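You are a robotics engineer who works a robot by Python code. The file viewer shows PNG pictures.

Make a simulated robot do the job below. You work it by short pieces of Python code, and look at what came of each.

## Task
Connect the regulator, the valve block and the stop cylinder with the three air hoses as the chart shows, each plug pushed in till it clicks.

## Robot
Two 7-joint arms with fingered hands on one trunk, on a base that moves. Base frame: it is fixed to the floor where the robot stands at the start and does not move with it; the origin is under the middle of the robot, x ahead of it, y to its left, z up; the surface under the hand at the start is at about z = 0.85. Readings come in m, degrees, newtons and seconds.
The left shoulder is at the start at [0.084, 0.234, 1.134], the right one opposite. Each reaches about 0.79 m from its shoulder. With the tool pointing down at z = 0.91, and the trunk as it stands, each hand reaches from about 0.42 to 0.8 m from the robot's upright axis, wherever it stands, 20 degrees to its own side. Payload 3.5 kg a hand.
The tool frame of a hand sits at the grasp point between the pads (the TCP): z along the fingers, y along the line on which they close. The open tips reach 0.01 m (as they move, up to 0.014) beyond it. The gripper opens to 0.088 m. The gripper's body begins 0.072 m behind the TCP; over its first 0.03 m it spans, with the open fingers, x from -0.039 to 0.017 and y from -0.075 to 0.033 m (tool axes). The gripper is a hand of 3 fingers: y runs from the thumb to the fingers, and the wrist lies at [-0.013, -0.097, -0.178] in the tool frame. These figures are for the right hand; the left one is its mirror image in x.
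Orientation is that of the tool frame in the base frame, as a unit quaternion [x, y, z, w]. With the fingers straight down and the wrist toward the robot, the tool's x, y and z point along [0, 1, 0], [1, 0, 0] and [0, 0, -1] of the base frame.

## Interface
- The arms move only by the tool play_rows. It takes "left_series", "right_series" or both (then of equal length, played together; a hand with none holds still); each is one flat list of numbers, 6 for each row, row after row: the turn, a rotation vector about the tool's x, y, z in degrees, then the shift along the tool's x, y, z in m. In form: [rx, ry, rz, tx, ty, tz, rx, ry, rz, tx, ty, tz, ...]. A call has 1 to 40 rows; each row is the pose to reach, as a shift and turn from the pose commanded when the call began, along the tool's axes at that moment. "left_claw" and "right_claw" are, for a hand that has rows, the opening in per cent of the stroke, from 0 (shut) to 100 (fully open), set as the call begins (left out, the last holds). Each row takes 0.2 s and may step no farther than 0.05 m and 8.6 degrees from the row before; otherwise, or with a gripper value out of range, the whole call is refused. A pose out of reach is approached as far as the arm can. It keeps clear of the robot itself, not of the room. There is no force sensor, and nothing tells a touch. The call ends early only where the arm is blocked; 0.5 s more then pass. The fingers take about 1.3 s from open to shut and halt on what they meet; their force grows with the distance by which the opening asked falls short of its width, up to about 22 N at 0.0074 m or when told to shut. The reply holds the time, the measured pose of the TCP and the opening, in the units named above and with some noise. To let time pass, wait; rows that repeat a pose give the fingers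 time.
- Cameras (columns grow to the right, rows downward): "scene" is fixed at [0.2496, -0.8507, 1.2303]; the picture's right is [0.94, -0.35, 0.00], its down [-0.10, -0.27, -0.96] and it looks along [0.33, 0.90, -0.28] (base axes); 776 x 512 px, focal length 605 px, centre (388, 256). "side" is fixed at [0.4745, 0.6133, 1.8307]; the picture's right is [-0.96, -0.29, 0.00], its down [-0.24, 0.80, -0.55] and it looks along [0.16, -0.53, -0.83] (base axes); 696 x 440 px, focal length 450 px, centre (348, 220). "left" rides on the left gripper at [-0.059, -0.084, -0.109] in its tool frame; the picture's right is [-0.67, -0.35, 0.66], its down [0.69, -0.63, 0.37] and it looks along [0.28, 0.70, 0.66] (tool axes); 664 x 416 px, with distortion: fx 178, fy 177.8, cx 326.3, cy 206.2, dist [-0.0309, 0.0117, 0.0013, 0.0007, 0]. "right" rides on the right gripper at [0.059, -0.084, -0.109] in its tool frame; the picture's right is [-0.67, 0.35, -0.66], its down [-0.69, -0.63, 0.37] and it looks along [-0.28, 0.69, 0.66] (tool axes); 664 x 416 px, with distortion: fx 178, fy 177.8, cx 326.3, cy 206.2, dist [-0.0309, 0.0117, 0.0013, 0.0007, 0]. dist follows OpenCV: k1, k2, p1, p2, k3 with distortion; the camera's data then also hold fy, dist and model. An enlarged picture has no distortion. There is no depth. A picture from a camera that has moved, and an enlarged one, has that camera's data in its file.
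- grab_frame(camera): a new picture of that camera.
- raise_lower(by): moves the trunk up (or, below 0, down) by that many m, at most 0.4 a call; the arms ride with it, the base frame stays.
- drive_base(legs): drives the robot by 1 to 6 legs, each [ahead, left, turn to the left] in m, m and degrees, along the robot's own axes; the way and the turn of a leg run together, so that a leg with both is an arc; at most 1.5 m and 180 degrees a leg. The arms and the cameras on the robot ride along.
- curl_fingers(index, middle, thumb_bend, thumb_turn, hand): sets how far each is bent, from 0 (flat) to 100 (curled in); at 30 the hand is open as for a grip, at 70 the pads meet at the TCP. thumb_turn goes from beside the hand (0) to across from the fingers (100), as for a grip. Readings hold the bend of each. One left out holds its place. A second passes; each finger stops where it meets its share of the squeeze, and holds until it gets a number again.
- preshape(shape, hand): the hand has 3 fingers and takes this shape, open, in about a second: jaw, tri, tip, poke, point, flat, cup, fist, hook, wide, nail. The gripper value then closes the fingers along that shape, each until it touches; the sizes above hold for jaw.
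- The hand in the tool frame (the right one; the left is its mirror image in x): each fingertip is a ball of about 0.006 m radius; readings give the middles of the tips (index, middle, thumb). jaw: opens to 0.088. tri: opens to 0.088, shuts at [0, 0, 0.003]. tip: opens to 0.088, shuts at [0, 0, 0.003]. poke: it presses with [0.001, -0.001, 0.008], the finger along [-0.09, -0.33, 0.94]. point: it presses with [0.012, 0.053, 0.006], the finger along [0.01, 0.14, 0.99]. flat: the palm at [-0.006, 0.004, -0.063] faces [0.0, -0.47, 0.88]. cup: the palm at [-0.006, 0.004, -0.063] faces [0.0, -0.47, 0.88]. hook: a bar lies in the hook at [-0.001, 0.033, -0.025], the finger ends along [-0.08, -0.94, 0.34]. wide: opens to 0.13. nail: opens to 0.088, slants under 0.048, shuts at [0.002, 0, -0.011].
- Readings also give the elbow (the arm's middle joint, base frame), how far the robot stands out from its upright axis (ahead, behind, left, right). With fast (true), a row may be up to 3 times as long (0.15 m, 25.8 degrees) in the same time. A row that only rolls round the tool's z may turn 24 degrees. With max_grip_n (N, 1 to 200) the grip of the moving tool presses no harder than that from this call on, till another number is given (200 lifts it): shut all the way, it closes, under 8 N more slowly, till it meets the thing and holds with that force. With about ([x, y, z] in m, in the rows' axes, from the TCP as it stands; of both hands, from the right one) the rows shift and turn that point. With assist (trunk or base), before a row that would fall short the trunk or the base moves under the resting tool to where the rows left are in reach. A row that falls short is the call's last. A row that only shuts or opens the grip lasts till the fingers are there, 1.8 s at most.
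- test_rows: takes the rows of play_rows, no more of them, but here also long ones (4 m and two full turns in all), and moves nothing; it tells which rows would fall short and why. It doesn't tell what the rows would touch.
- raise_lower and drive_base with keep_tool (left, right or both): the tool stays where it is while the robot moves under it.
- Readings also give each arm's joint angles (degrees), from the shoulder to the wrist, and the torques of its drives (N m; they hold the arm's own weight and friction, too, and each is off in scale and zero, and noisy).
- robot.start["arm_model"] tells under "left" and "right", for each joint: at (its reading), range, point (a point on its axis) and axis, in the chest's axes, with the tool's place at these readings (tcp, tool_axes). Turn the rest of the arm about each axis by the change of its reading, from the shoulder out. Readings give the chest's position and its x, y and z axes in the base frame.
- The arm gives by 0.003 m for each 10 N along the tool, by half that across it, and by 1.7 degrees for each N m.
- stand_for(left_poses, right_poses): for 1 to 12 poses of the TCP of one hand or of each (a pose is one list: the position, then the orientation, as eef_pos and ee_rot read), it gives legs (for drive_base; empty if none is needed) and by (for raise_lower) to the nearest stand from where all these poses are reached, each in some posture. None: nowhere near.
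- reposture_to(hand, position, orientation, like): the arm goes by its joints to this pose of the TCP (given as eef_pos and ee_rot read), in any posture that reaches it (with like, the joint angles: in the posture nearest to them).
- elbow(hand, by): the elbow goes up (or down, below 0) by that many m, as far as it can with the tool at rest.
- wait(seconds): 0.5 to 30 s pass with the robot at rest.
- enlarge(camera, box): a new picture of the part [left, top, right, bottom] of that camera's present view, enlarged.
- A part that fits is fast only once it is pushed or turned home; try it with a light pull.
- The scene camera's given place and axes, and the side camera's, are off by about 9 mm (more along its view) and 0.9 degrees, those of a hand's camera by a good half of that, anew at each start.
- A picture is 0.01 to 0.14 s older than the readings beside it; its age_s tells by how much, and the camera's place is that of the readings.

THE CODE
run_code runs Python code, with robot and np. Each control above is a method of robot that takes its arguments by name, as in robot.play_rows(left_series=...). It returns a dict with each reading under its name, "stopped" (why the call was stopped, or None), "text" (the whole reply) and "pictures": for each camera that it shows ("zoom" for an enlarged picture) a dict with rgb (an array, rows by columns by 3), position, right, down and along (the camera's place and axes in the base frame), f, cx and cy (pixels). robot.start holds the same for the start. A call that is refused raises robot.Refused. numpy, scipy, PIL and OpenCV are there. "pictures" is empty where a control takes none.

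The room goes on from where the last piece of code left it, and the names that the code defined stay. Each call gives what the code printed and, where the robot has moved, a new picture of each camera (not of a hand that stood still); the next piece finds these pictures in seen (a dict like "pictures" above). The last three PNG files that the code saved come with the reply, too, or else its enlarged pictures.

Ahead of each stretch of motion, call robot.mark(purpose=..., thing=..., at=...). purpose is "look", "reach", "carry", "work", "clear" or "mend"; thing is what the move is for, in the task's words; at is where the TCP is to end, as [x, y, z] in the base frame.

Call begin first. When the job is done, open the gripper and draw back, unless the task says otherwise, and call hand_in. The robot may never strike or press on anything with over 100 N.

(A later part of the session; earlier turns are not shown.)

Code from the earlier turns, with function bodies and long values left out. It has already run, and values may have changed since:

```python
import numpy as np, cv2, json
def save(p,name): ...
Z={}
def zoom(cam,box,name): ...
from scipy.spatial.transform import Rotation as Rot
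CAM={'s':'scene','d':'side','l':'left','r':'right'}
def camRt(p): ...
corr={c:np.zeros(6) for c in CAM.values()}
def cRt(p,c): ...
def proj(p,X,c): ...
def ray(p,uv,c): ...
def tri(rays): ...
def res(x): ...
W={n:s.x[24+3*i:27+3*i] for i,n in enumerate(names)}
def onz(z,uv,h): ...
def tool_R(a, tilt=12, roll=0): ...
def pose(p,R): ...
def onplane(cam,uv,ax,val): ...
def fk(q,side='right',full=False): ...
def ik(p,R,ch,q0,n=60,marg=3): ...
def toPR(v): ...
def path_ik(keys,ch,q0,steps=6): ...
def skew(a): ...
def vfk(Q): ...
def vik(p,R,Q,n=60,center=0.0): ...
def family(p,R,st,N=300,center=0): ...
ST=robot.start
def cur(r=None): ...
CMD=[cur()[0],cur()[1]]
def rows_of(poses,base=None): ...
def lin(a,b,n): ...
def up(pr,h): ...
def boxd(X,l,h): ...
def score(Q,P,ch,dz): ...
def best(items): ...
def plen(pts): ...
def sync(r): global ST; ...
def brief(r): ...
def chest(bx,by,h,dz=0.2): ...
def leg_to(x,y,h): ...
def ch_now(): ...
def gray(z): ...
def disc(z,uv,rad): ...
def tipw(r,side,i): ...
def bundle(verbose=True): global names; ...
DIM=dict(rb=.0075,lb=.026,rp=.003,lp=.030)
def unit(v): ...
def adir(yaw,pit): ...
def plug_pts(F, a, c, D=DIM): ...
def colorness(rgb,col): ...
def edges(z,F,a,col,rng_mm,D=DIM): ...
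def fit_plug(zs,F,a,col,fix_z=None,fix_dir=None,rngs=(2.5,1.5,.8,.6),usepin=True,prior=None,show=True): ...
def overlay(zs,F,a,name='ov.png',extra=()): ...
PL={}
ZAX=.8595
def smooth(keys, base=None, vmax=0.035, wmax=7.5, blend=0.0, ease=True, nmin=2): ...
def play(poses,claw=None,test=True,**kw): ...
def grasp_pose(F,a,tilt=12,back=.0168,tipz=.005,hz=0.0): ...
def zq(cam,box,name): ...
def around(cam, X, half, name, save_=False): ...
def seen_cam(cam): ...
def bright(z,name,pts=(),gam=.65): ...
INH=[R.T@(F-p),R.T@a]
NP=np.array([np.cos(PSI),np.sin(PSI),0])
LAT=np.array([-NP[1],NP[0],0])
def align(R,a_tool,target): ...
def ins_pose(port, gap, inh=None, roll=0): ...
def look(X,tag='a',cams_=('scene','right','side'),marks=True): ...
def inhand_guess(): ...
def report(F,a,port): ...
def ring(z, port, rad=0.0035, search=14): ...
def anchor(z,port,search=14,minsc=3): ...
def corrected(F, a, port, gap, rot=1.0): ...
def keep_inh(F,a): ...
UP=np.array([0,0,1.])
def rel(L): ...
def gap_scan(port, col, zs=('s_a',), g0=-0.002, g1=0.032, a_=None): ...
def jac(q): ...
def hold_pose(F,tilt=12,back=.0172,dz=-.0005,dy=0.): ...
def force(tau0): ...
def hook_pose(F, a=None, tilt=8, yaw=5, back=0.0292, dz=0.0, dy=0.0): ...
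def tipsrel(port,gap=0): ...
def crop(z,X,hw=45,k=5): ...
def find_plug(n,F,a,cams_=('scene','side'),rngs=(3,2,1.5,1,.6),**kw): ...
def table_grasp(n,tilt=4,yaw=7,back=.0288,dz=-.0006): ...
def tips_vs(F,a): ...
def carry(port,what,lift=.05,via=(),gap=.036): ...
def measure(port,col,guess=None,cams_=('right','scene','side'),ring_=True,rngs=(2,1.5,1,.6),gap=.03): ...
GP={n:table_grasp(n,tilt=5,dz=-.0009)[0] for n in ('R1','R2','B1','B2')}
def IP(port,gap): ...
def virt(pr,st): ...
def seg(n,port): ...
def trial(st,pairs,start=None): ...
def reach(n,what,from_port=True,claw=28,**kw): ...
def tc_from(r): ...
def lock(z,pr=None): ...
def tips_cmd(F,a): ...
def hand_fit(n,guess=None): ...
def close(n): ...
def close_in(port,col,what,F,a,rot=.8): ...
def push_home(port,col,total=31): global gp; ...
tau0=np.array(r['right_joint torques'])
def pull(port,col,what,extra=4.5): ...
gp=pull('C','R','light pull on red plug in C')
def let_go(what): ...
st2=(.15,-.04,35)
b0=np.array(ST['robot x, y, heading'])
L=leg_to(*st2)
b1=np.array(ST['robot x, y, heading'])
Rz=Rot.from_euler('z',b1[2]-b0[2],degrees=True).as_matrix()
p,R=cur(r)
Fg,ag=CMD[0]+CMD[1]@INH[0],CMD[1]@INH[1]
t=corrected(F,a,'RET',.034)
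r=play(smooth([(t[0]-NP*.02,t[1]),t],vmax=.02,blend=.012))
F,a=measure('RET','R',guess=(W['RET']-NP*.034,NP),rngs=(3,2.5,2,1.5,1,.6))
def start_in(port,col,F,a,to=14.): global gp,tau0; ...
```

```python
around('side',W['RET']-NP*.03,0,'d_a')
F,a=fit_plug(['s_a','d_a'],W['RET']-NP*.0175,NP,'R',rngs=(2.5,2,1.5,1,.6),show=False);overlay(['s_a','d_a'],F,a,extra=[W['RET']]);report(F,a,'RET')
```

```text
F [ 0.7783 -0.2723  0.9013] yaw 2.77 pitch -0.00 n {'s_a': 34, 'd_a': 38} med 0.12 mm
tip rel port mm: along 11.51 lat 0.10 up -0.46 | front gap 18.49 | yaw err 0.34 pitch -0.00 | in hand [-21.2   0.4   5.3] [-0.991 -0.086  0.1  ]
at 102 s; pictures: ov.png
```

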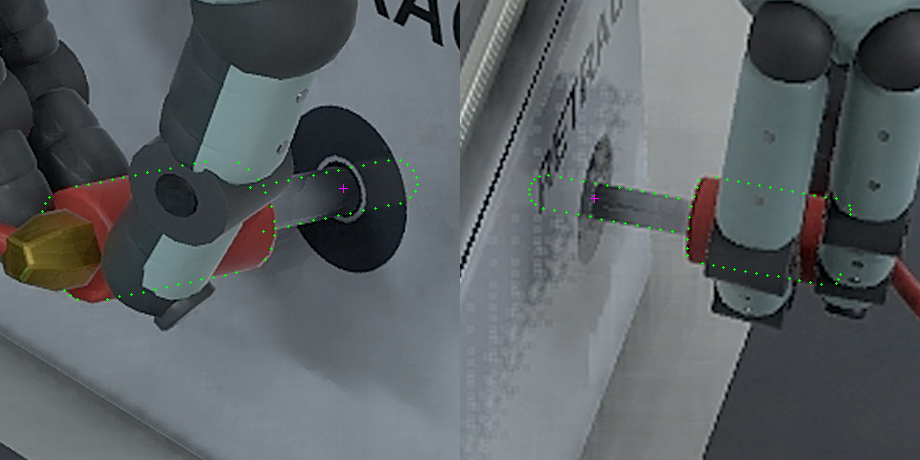

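```python
def seat(port,col,gap,first=None):
    global tau0,gp
    t,tp=hook_pose(W[port]-NP*gap,NP,tilt=8,yaw=7,back=.0302,dz=-.0012)
    play([(CMD[0]-NP*.002,CMD[1]),((CMD[0]-NP*.002+t[0])/2,lin(tuple(CMD),t,2)[0][1]),t],claw=21)
    around('scene',W[port]-NP*.03,0,'s_a');g2=gap_scan(port,col,('s_a',))
    if abs(g2-gap)>.0015: print('plug moved');look(W[port]-NP*.03);return
    r=play([tuple(CMD)],claw=0,max_grip_n=200);tau0=np.array(r['right_joint torques']);tipsrel(port,g2)
    L=first or g2*1e3+2
    play(rel([(L*.15,0,-.1),(L*.4,0,-.4),(L*.65,0,-.7),(L*.87,0,-.9),(L,0,-1)]));force(tau0)
    look(W[port]-NP*.03,cams_=('scene','right'));gp=gap_scan(port,col,('s_a',));tipsrel(port,gp)
seat('RET','R',.0184)
```

```text
t 102.7 stopped None pos [0.7522, -0.2738, 0.902] open 0.0163 q [6.6, 68.9, -24.2, 63.2, -79.6, 68.8, 57.7]
  err mm [-1.6 -1.  -0.6] deg [-0.03  0.19 -0.22] rows 3 tips [[0.0057, 0.0133, 0.0032], [-0.0096, 0.0145, 0.0028], [0.0006, -0.016, 0.0029]]
s_a gap 17.7 mm score 15.1
t 103.7 stopped None pos [0.7521, -0.2734, 0.9023] open 0.0062 q [6.6, 68.9, -24.2, 63.3, -79.6, 68.8, 57.7]
  err mm [-1.7 -0.6 -0.3] deg [-0.03  0.19 -0.22] rows 1 tips [[0.0049, 0.0078, 0.0053], [-0.0095, 0.0114, 0.0038], [0.0005, -0.015, 0.0024]]
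tips rel F [array([-32. ,   7.1,  -5.5]), array([-18.5,  12.3,  -2.1]), array([-25.4, -15.1,  -1.6])]
t 105.1 stopped None pos [0.7661, -0.2738, 0.9032] open 0.0031 q [11.9, 67.1, -26.6, 56.4, -80.7, 72.6, 54.2]
  err mm [-7.4 -1.8  1.6] deg [0.05 0.43 0.13] rows 5 tips [[0.005, 0.0067, 0.0053], [-0.0098, 0.008, 0.0016], [0.0035, -0.0084, 0.0019]]
force N along 12.6 lat 0.0 up -2.1 [ 4.49  2.59  2.37 -1.13 -0.14 -2.26 -0.38]
s_a gap 5.7 mm score 20.0
tips rel F [array([-30.1,   4.9,  -4.6]), array([-16.2,   8.1,   1. ]), array([-27.2,  -9.9,  -0.8])]
at 105 s; pictures: scene, right, side, s_a.png, r_a.png
```

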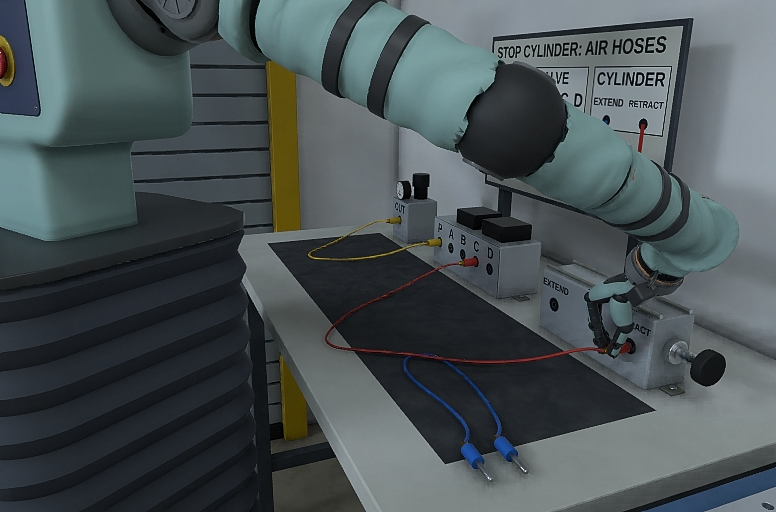

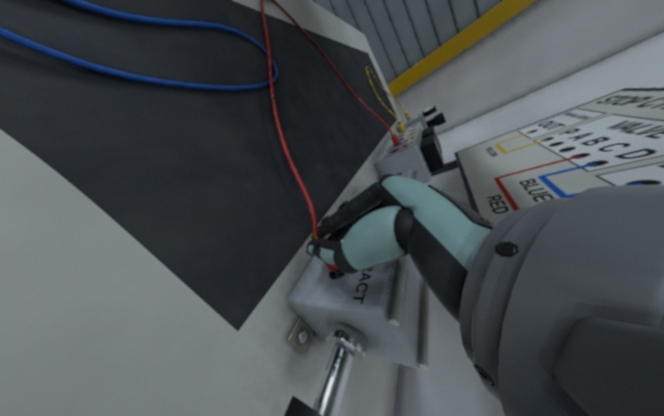

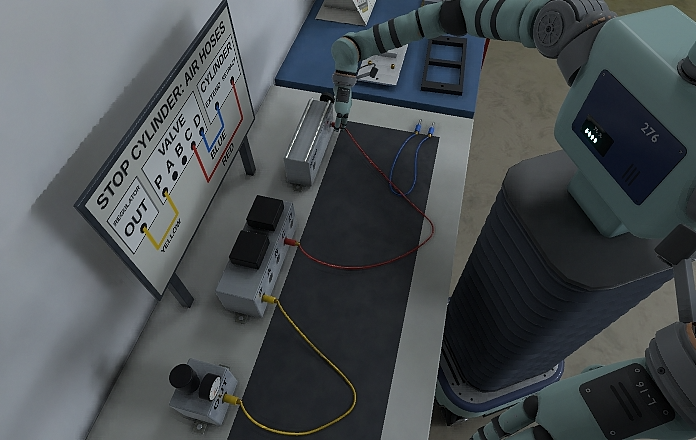

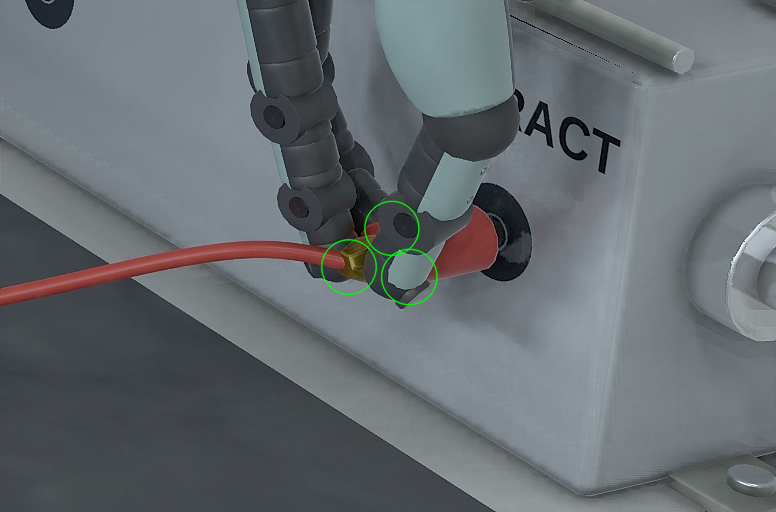

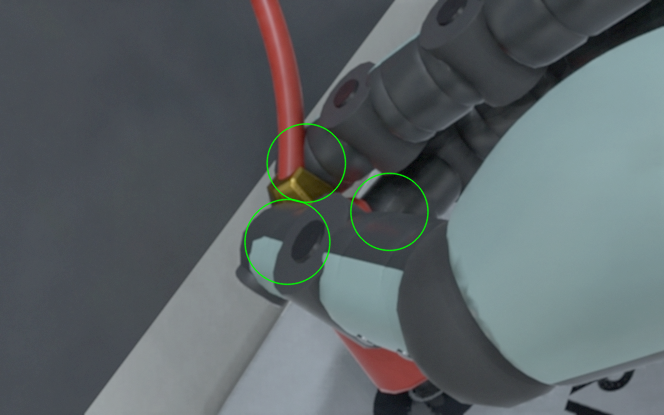

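```python
def finish(port,col,extra=9.5):
    global gp
    L=gp*1e3+extra
    play(rel([(L*.25,0,0),(L*.55,0,-.2),(L*.82,0,-.4),(L,0,-.5)]));force(tau0)
    look(W[port]-NP*.03,cams_=('scene','right'));gp=gap_scan(port,col,('s_a',));tipsrel(port,gp)
finish('RET','R')
```

```text
t 106.2 stopped None pos [0.7758, -0.2728, 0.9028] open 0.0032 q [16.6, 65.3, -28.8, 49.7, -81.8, 75.9, 50.8]
  err mm [-12.9  -1.4   1.7] deg [-0.08  0.65 -0.  ] rows 4 tips [[0.0061, 0.007, 0.0052], [-0.0098, 0.008, 0.0016], [0.0079, -0.0079, 0.0004]]
force N along 27.3 lat 0.3 up -0.8 [11.52  6.24  5.54 -1.9   0.3  -4.55 -0.89]
s_a gap 0.1 mm score 14.7
tips rel F [array([-27.1,   5.7,  -5. ]), array([-12. ,   8.6,   0.6]), array([-27.7,  -9.3,  -0.2])]
at 106 s; pictures: scene, right, left, side, s_a.png, r_a.png
```

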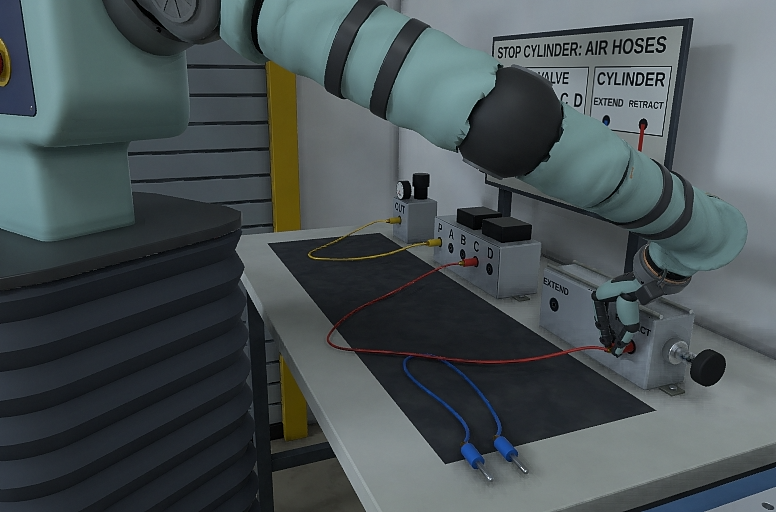

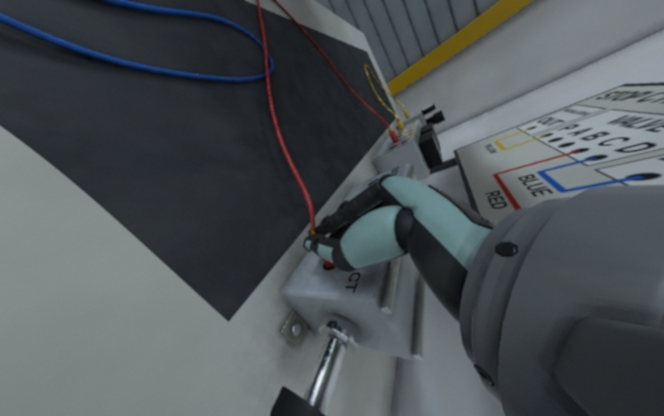

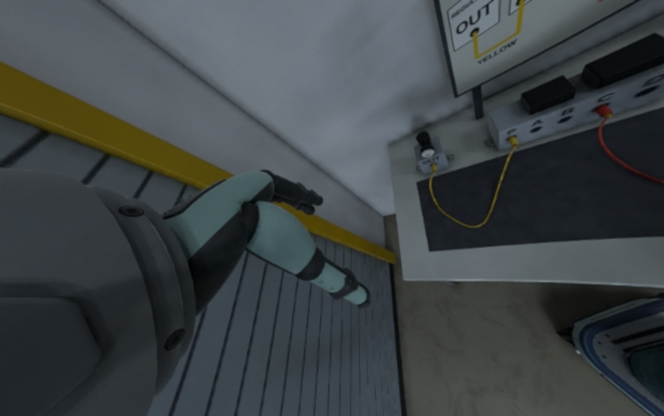

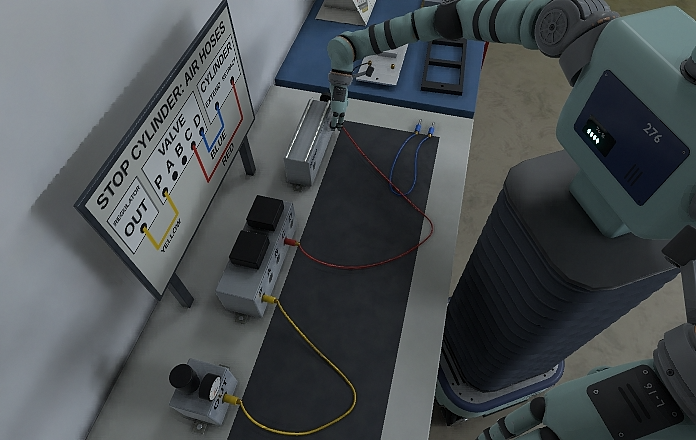

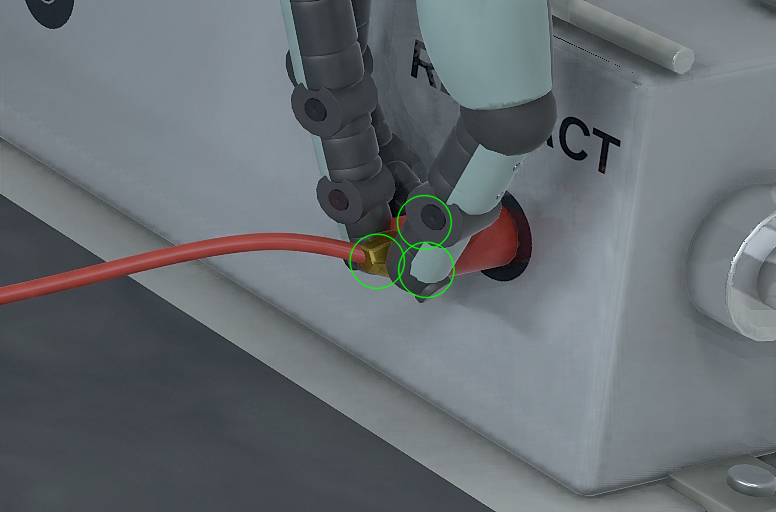

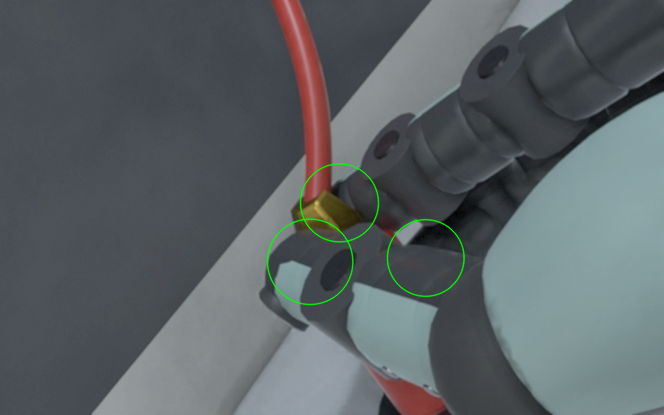

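```python
gp=pull('RET','R','light pull on red plug in RETRACT',extra=5)
let_go('red plug in RETRACT')
around('scene',W['RET']-NP*.03,0,'s_a');gap_scan('RET','R',('s_a',))
for n in ('B1','B2'): find_plug(n,*PL[n],fix_z=ZAX);GP[n]=table_grasp(n,tilt=7,dz=-.0007)[0]
here=tuple(ST['robot x, y, heading'])
print(trial(here,[('B2','D'),('B1','EXT')]))
g=GP['B1'];GP['B1x']=(g[0]+[.01,.02,0],Rot.from_euler('z',-25,degrees=True).as_matrix()@g[1])
print(trial(here,[('B2','D'),('B1x','EXT')]))
```

```text
t 107.1 stopped None pos [0.7739, -0.2735, 0.9026] open 0.003 q [11.9, 67.5, -26.6, 56.8, -80.5, 71.8, 54.6]
  err mm [ 3.1 -1.4  0.5] deg [-0.13 -0.05 -0.11] rows 3 tips [[0.0047, 0.0059, 0.0037], [-0.0098, 0.008, 0.0016], [0.005, -0.008, 0.0015]]
force N along -6.9 lat 0.6 up -1.2 [-2.08 -2.38 -2.44  0.29  0.    1.19  0.28]
s_a gap 0.4 mm score 17.8
t 108.3 stopped None pos [0.7699, -0.2739, 0.9017] open 0.0246 q [11.6, 67.4, -26.5, 56.9, -80.4, 71.8, 54.8]
  err mm [-0.9 -1.8 -0.4] deg [-0.01  0.08 -0.34] rows 1 tips [[0.0048, 0.0195, 0.005], [-0.0088, 0.0177, 0.0025], [-0.0005, -0.0195, 0.0029]]
s_a gap 1.0 mm score 10.1
F [ 0.5193 -0.3777  0.8595] yaw -90.69 pitch 0.00 n {'s_p': 65, 'd_p': 66} med 0.11 mm
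F [ 0.5588 -0.3781  0.8595] yaw -90.51 pitch 0.00 n {'s_p': 67, 'd_p': 60} med 0.11 mm
every row is in reach
every row is in reach
at 108 s; pictures: scene, right, left, side, ov.png
```

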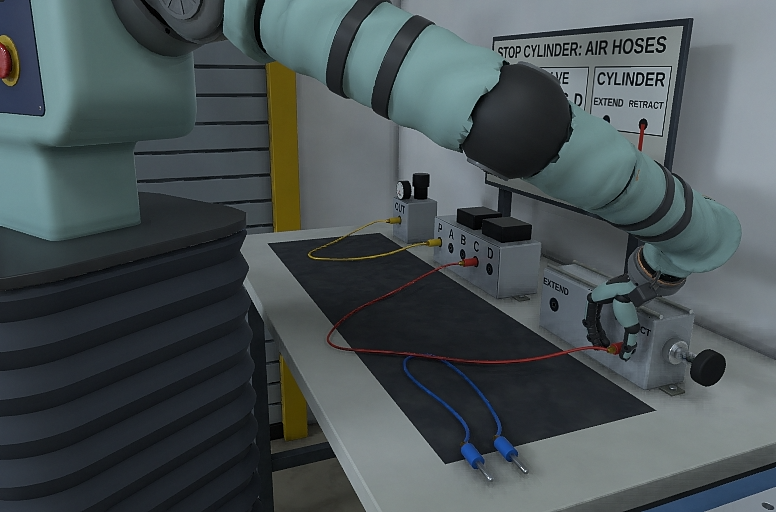

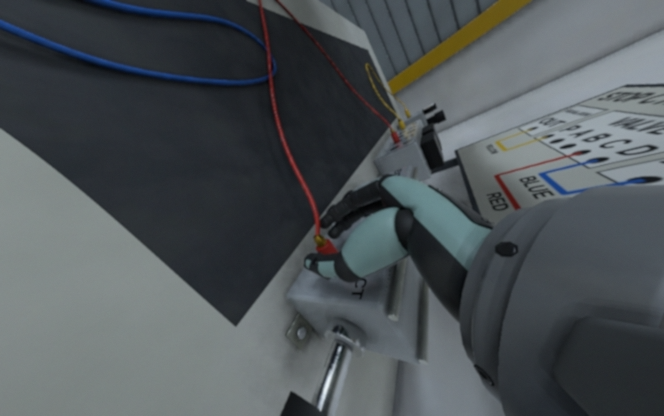

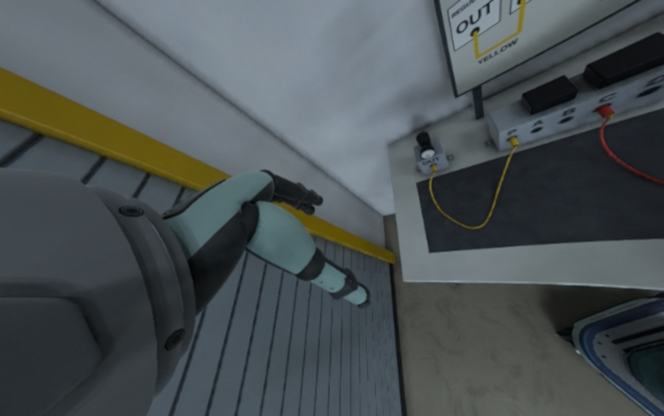

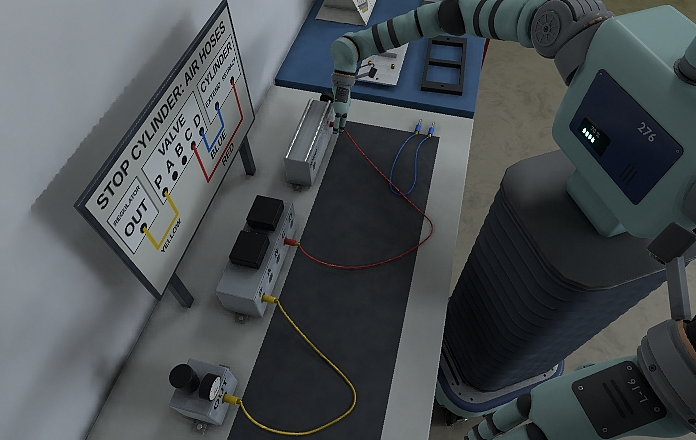

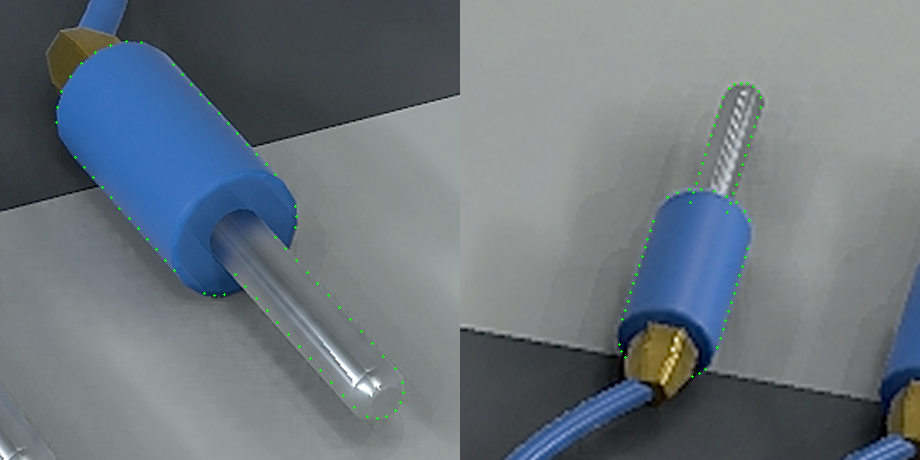

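```python
def hover(n,what,from_port=True,claw=28,h=.016,**kw):
    g,tp=table_grasp(n,**{**dict(tilt=7,dz=-.0007,back=.029),**kw})
    robot.mark(purpose='reach',thing=what,at=[float(v) for v in g[0]])
    keys=[(CMD[0]-NP*.008+UP*.033,CMD[1]),(CMD[0]-NP*.05+UP*.048-LAT*.015,CMD[1])] if from_port else []
    play(smooth(keys+[up(g,.06),up(g,h)],blend=.016),claw=claw);tips_vs(*PL[n]);tips_cmd(*PL[n])
    tips=[(CMD[0]+CMD[1]@np.array(v),.0057) for v in ST['right_fingertips']]
    for c,k in (('scene','s_a'),('right','r_a'),('side','d_a')):
        around(c,PL[n][0]-PL[n][1]*.012+UP*.008,0,k)
        if c=='right': lock(k)
        bright(k,k+'.png',tips)
    return g
g=hover('B2','blue hose plug')
around('scene',W['RET']-NP*.03,0,'s_g');gap_scan('RET','R',('s_g',))
```

```text
t 112.3 stopped None pos [0.5569, -0.3559, 0.8763] open 0.0247 q [-29.1, 89.7, -42.6, 121.4, -2.0, -57.0, 134.4]
  err mm [-2.4 -1.1 -0.7] deg [-0.25  0.25 -0.09] rows 18 tips [[0.0055, 0.0179, 0.0032], [-0.0088, 0.0177, 0.0025], [-0.0005, -0.0195, 0.0029]]
tips rel F [array([-29.3,  15. ,  12.6]), array([-15.3,  16.6,  15.1]), array([-19. , -21.4,  14.4])]
tips rel F (hand camera) [array([-30.5,  17.5,  13.4]), array([-16.5,  19. ,  15.8]), array([-20.1, -18.9,  14.9])]
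s_g gap 0.4 mm score 25.0
at 112 s; pictures: scene, right, side, s_a.png, r_a.png, d_a.png
```

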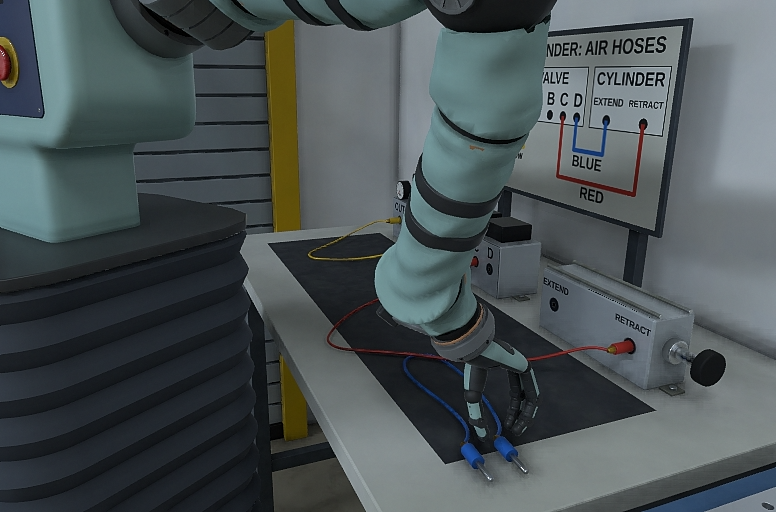

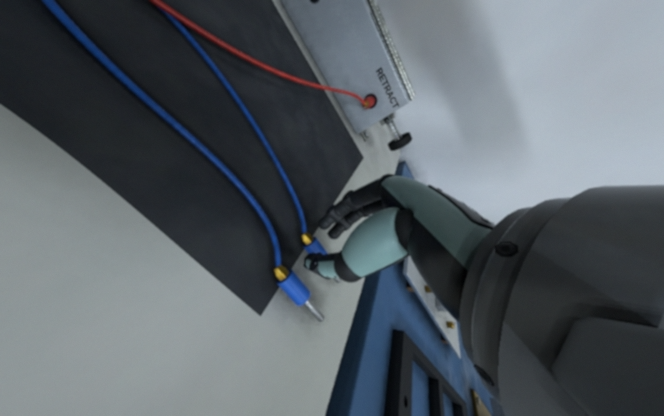

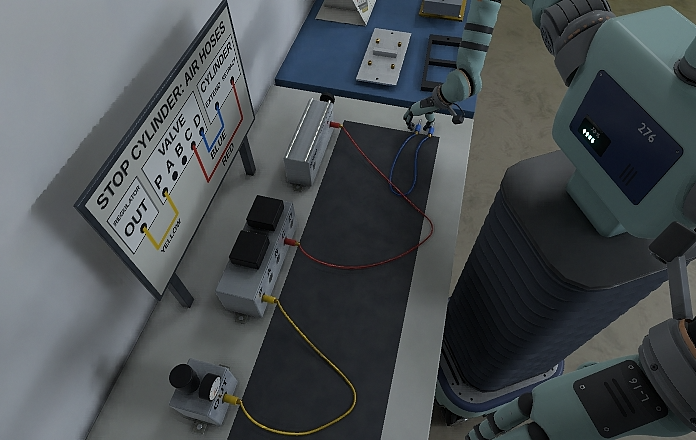

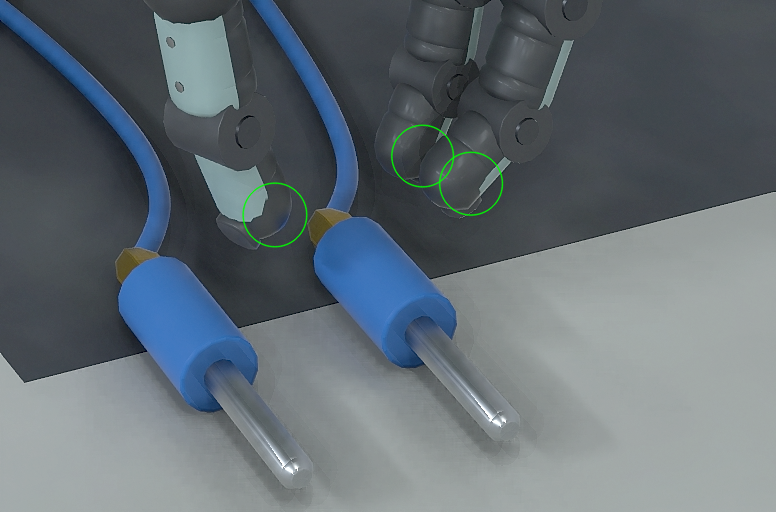

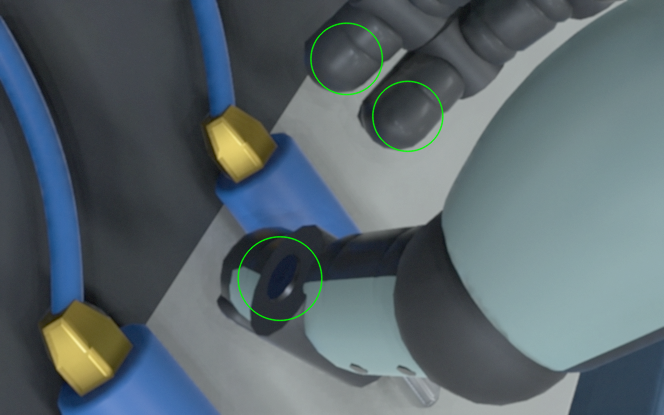

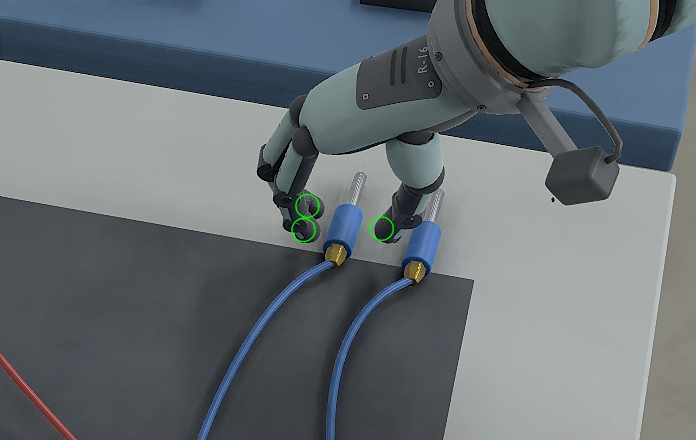

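```python
seen_t=[{'s_a':(407,147),'d_a':(307,231)},{'s_a':(452,175),'d_a':(311,207)},{'s_a':(261,207),'d_a':(385,229)}]
offs=[tri([ray(Z[z],uv,corr[CAM[z[0]]]) for z,uv in o.items()])-(CMD[0]+CMD[1]@np.array(v)) for o,v in zip(seen_t,ST['right_fingertips'])]
print(np.array(offs)*1e3);OFF=np.mean(offs,0)
g2=(g[0]-OFF*[1,1,.6],g[1])
r=play(lin(tuple(CMD),g2,2)+[g2])
look(PL['B2'][0]-PL['B2'][1]*.012,cams_=('scene','right','side'))
```

```text
[[-2.1101  1.7552  1.4004]
 [-2.4025  1.886   1.3632]
 [-1.9117  1.2777  1.3486]]
t 113.1 stopped None pos [0.5595, -0.3571, 0.8615] open 0.0247 q [-27.7, 86.3, -43.4, 117.9, -2.9, -55.6, 132.4]
  err mm [-2.  -0.6  1.4] deg [-0.16  0.18 -0.01] rows 3 tips [[0.0055, 0.0179, 0.0032], [-0.0088, 0.0177, 0.0025], [-0.0005, -0.0195, 0.0029]]
at 113 s; pictures: scene, right, side, s_a.png, r_a.png, d_a.png
```

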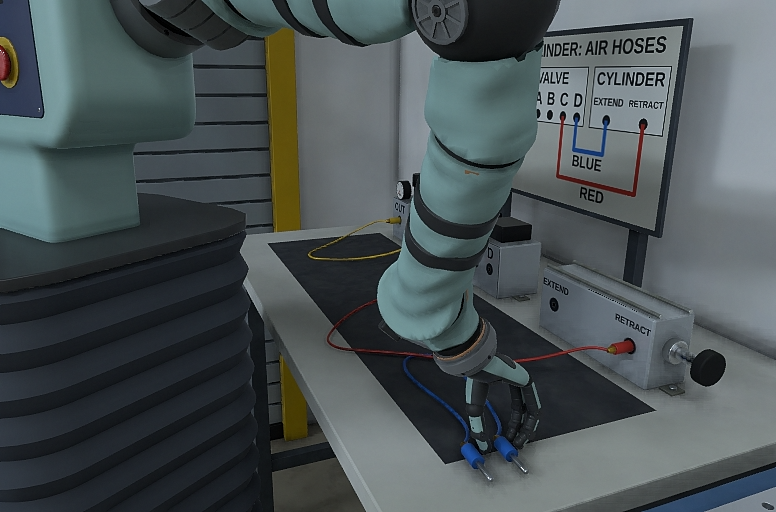

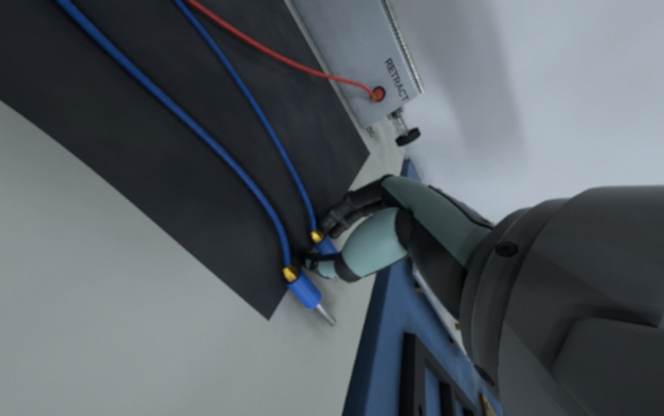

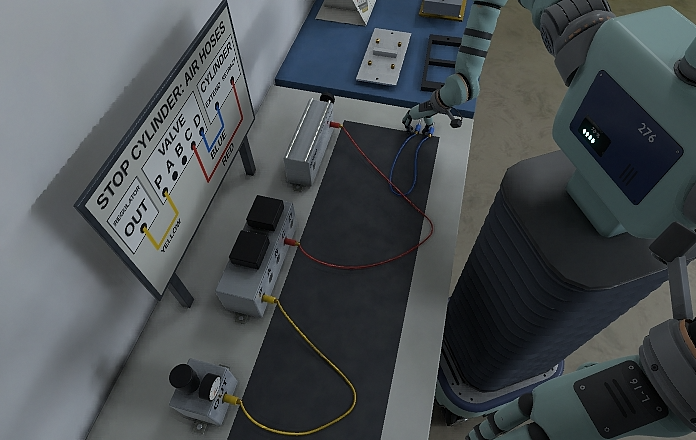

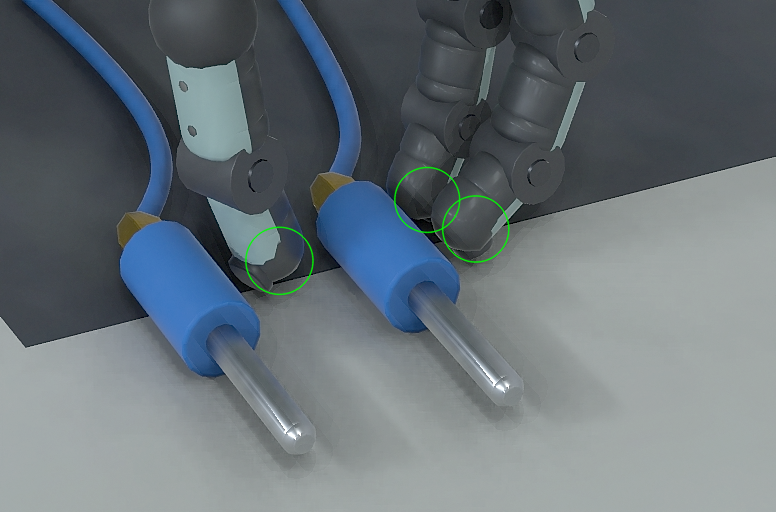

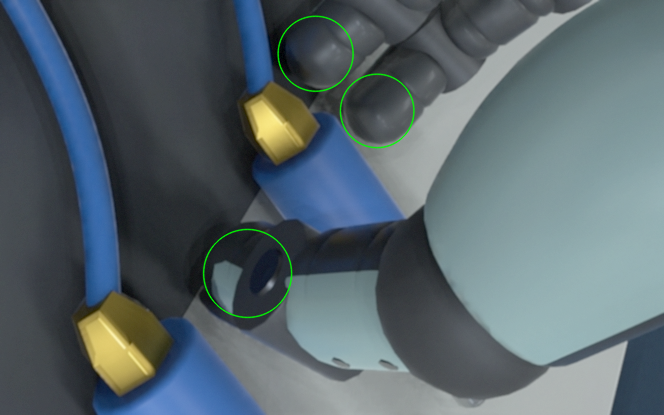

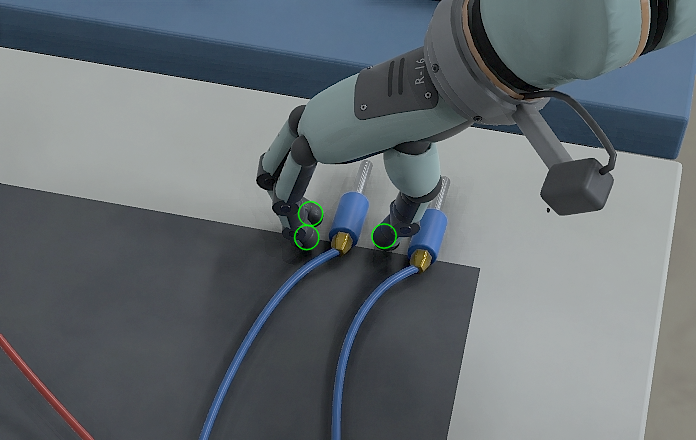

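```python
close('B2')
```

```text
t 114.3 stopped None pos [0.559, -0.3567, 0.8615] open 0.0078 q [-27.7, 86.3, -43.4, 118.0, -2.9, -55.7, 132.4]
  err mm [-2.5 -0.2  1.4] deg [ 0.    0.19 -0.01] rows 1 tips [[0.0057, 0.0092, 0.0032], [-0.0101, 0.0098, 0.0045], [-0.0002, -0.012, 0.0027]]
F [ 0.5577 -0.3775  0.8587] yaw -91.39 pitch -0.38 n {'r_a': 26, 's_a': 65} med 0.11 mm
tips rel F (hand camera) [array([-27.6,  11.6,  -2.5]), array([-12. ,  14.4,  -1.9]), array([-18.9,  -8.6,  -1. ])]
[array([-0.0201, -0.0061,  0.004 ]), array([-0.9823, -0.1362,  0.1284])]
at 114 s; pictures: scene, right, side, ov.png
```

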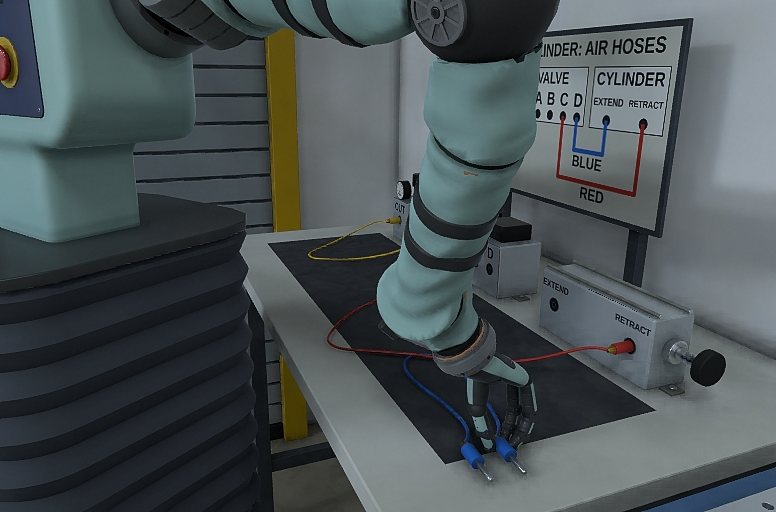

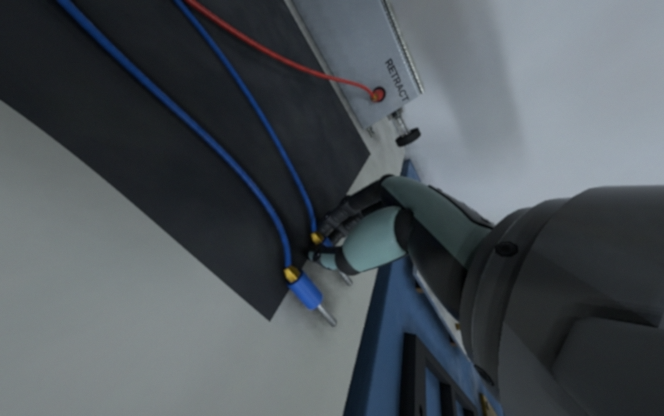

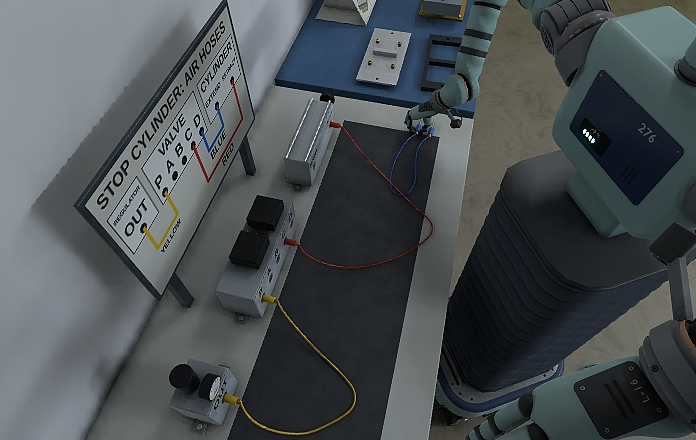

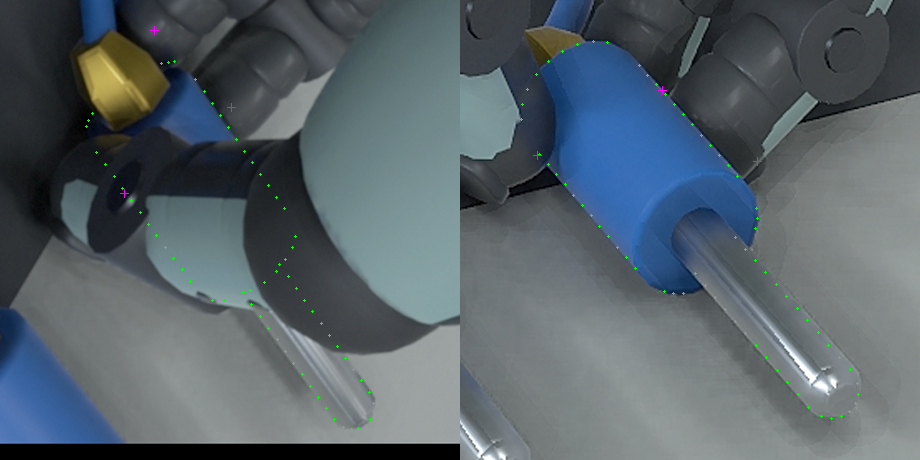

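```python
INH[0]=np.array([-.0225,-.003,.0058]);INH[1]=unit([-.985,-.125,.12])
r=carry('D','blue hose plug to valve port D',lift=.06,gap=.036)
F,a=measure('D','B',guess=(W['D']-NP*.036,NP),rngs=(4,3,2.5,2,1.5,1,.6))
```

```text
t 118.9 stopped None pos [0.7231, 0.0733, 0.9038] open 0.0083 q [55.9, 51.0, -81.6, 68.0, 124.9, -33.5, -53.5]
  err mm [ 0.2 -1.  -0.9] deg [ 0.    0.29 -0.16] rows 18 tips [[0.0052, 0.0089, 0.0033], [-0.0093, 0.0099, 0.0027], [-0.0003, -0.012, 0.0025]]
r_a ring score 10.5 shift -3.4 23.8
s_a ring score 13.2 shift -0.4 0.4
d_a ring score 7.5 shift -0.2 0.6
F [0.7461 0.0768 0.8997] yaw 5.76 pitch -3.75 n {'r_a': 30, 's_a': 53, 'd_a': 45} med 0.11 mm
tip rel port mm: along -6.05 lat 3.42 up -4.00 | front gap 35.93 | yaw err 3.34 pitch -3.75 | in hand [-22.6  -0.3   6.8] [-0.981 -0.064  0.181]
at 119 s; pictures: scene, right, side, ov.png
```

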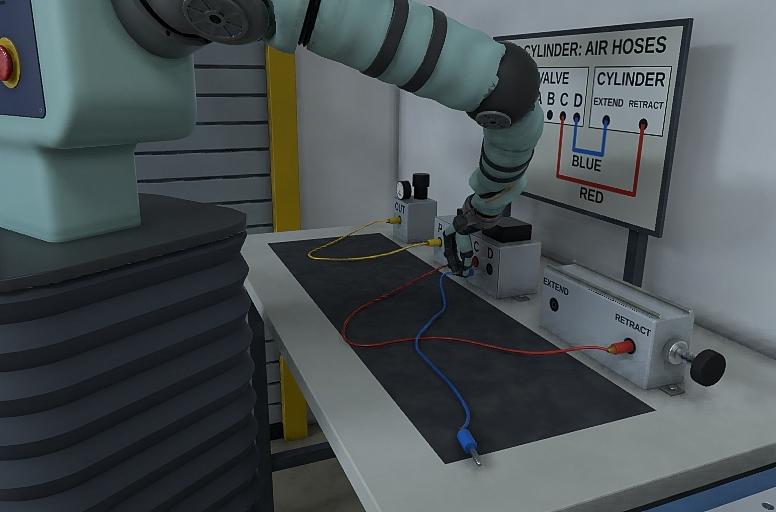

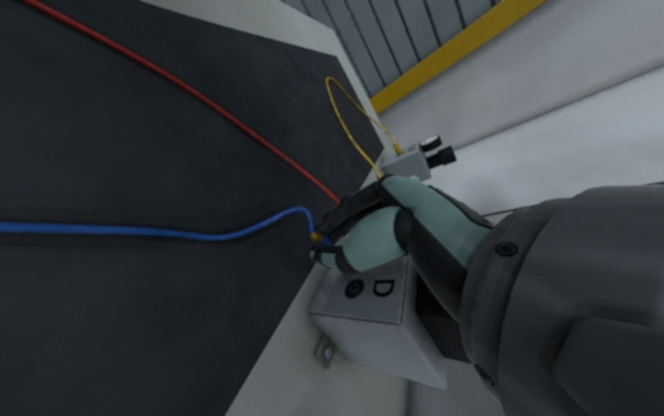

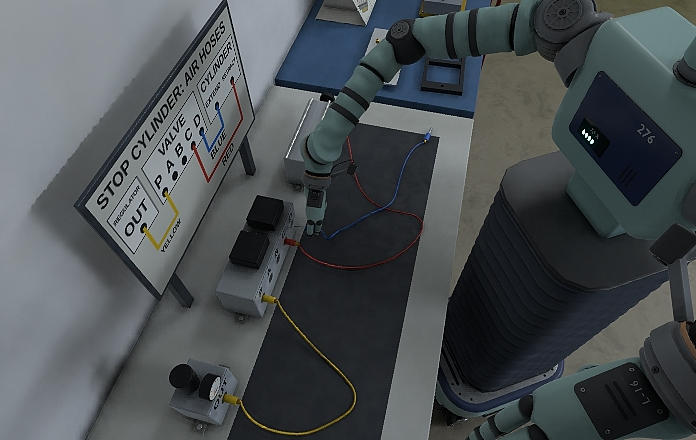

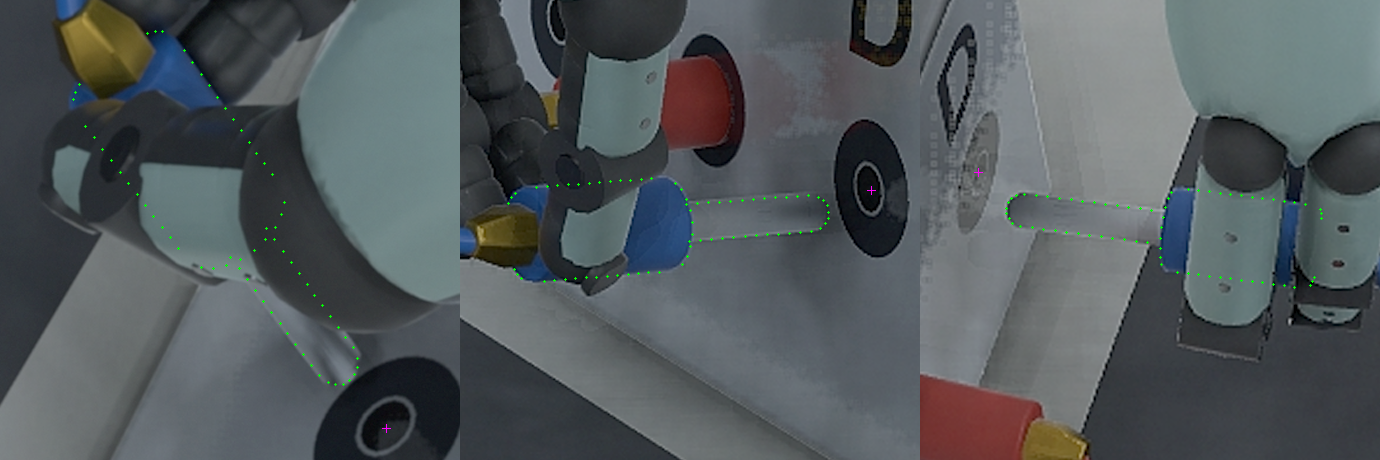

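```python
zq('scene',[355,295,485,381],'s_x');bright('s_x','s_x.png');zq('side',[335,170,451,243],'d_x');bright('d_x','d_x.png')
F,a=close_in('D','B','push blue plug into D till it clicks',F,a,rot=.9)
```

```text
t 119.7 stopped None pos [0.7272, 0.0715, 0.9037] open 0.0084 q [58.5, 52.5, -87.5, 72.0, 116.3, -24.7, -46.0]
  err mm [-0.1 -2.3 -1.9] deg [-0.21  0.1  -0.3 ] rows 2 tips [[0.0052, 0.0089, 0.0033], [-0.0093, 0.0099, 0.0027], [-0.0003, -0.012, 0.0025]]
r_a ring score 9.9 shift 3.6 19.8
s_a ring score 13.1 shift -0.4 -0.0
d_a ring score 4.6 shift -0.2 1.0
F [0.751  0.0737 0.9008] yaw 2.64 pitch -0.34 n {'r_a': 28, 's_a': 49, 'd_a': 47} med 0.10 mm
tip rel port mm: along -1.13 lat -1.56 up -1.07 | front gap 31.13 | yaw err 0.21 pitch -0.34 | in hand [-23.   -0.4   7.1] [-0.981 -0.064  0.183]
at 120 s; pictures: scene, right, side, s_x.png, d_x.png, ov.png
```

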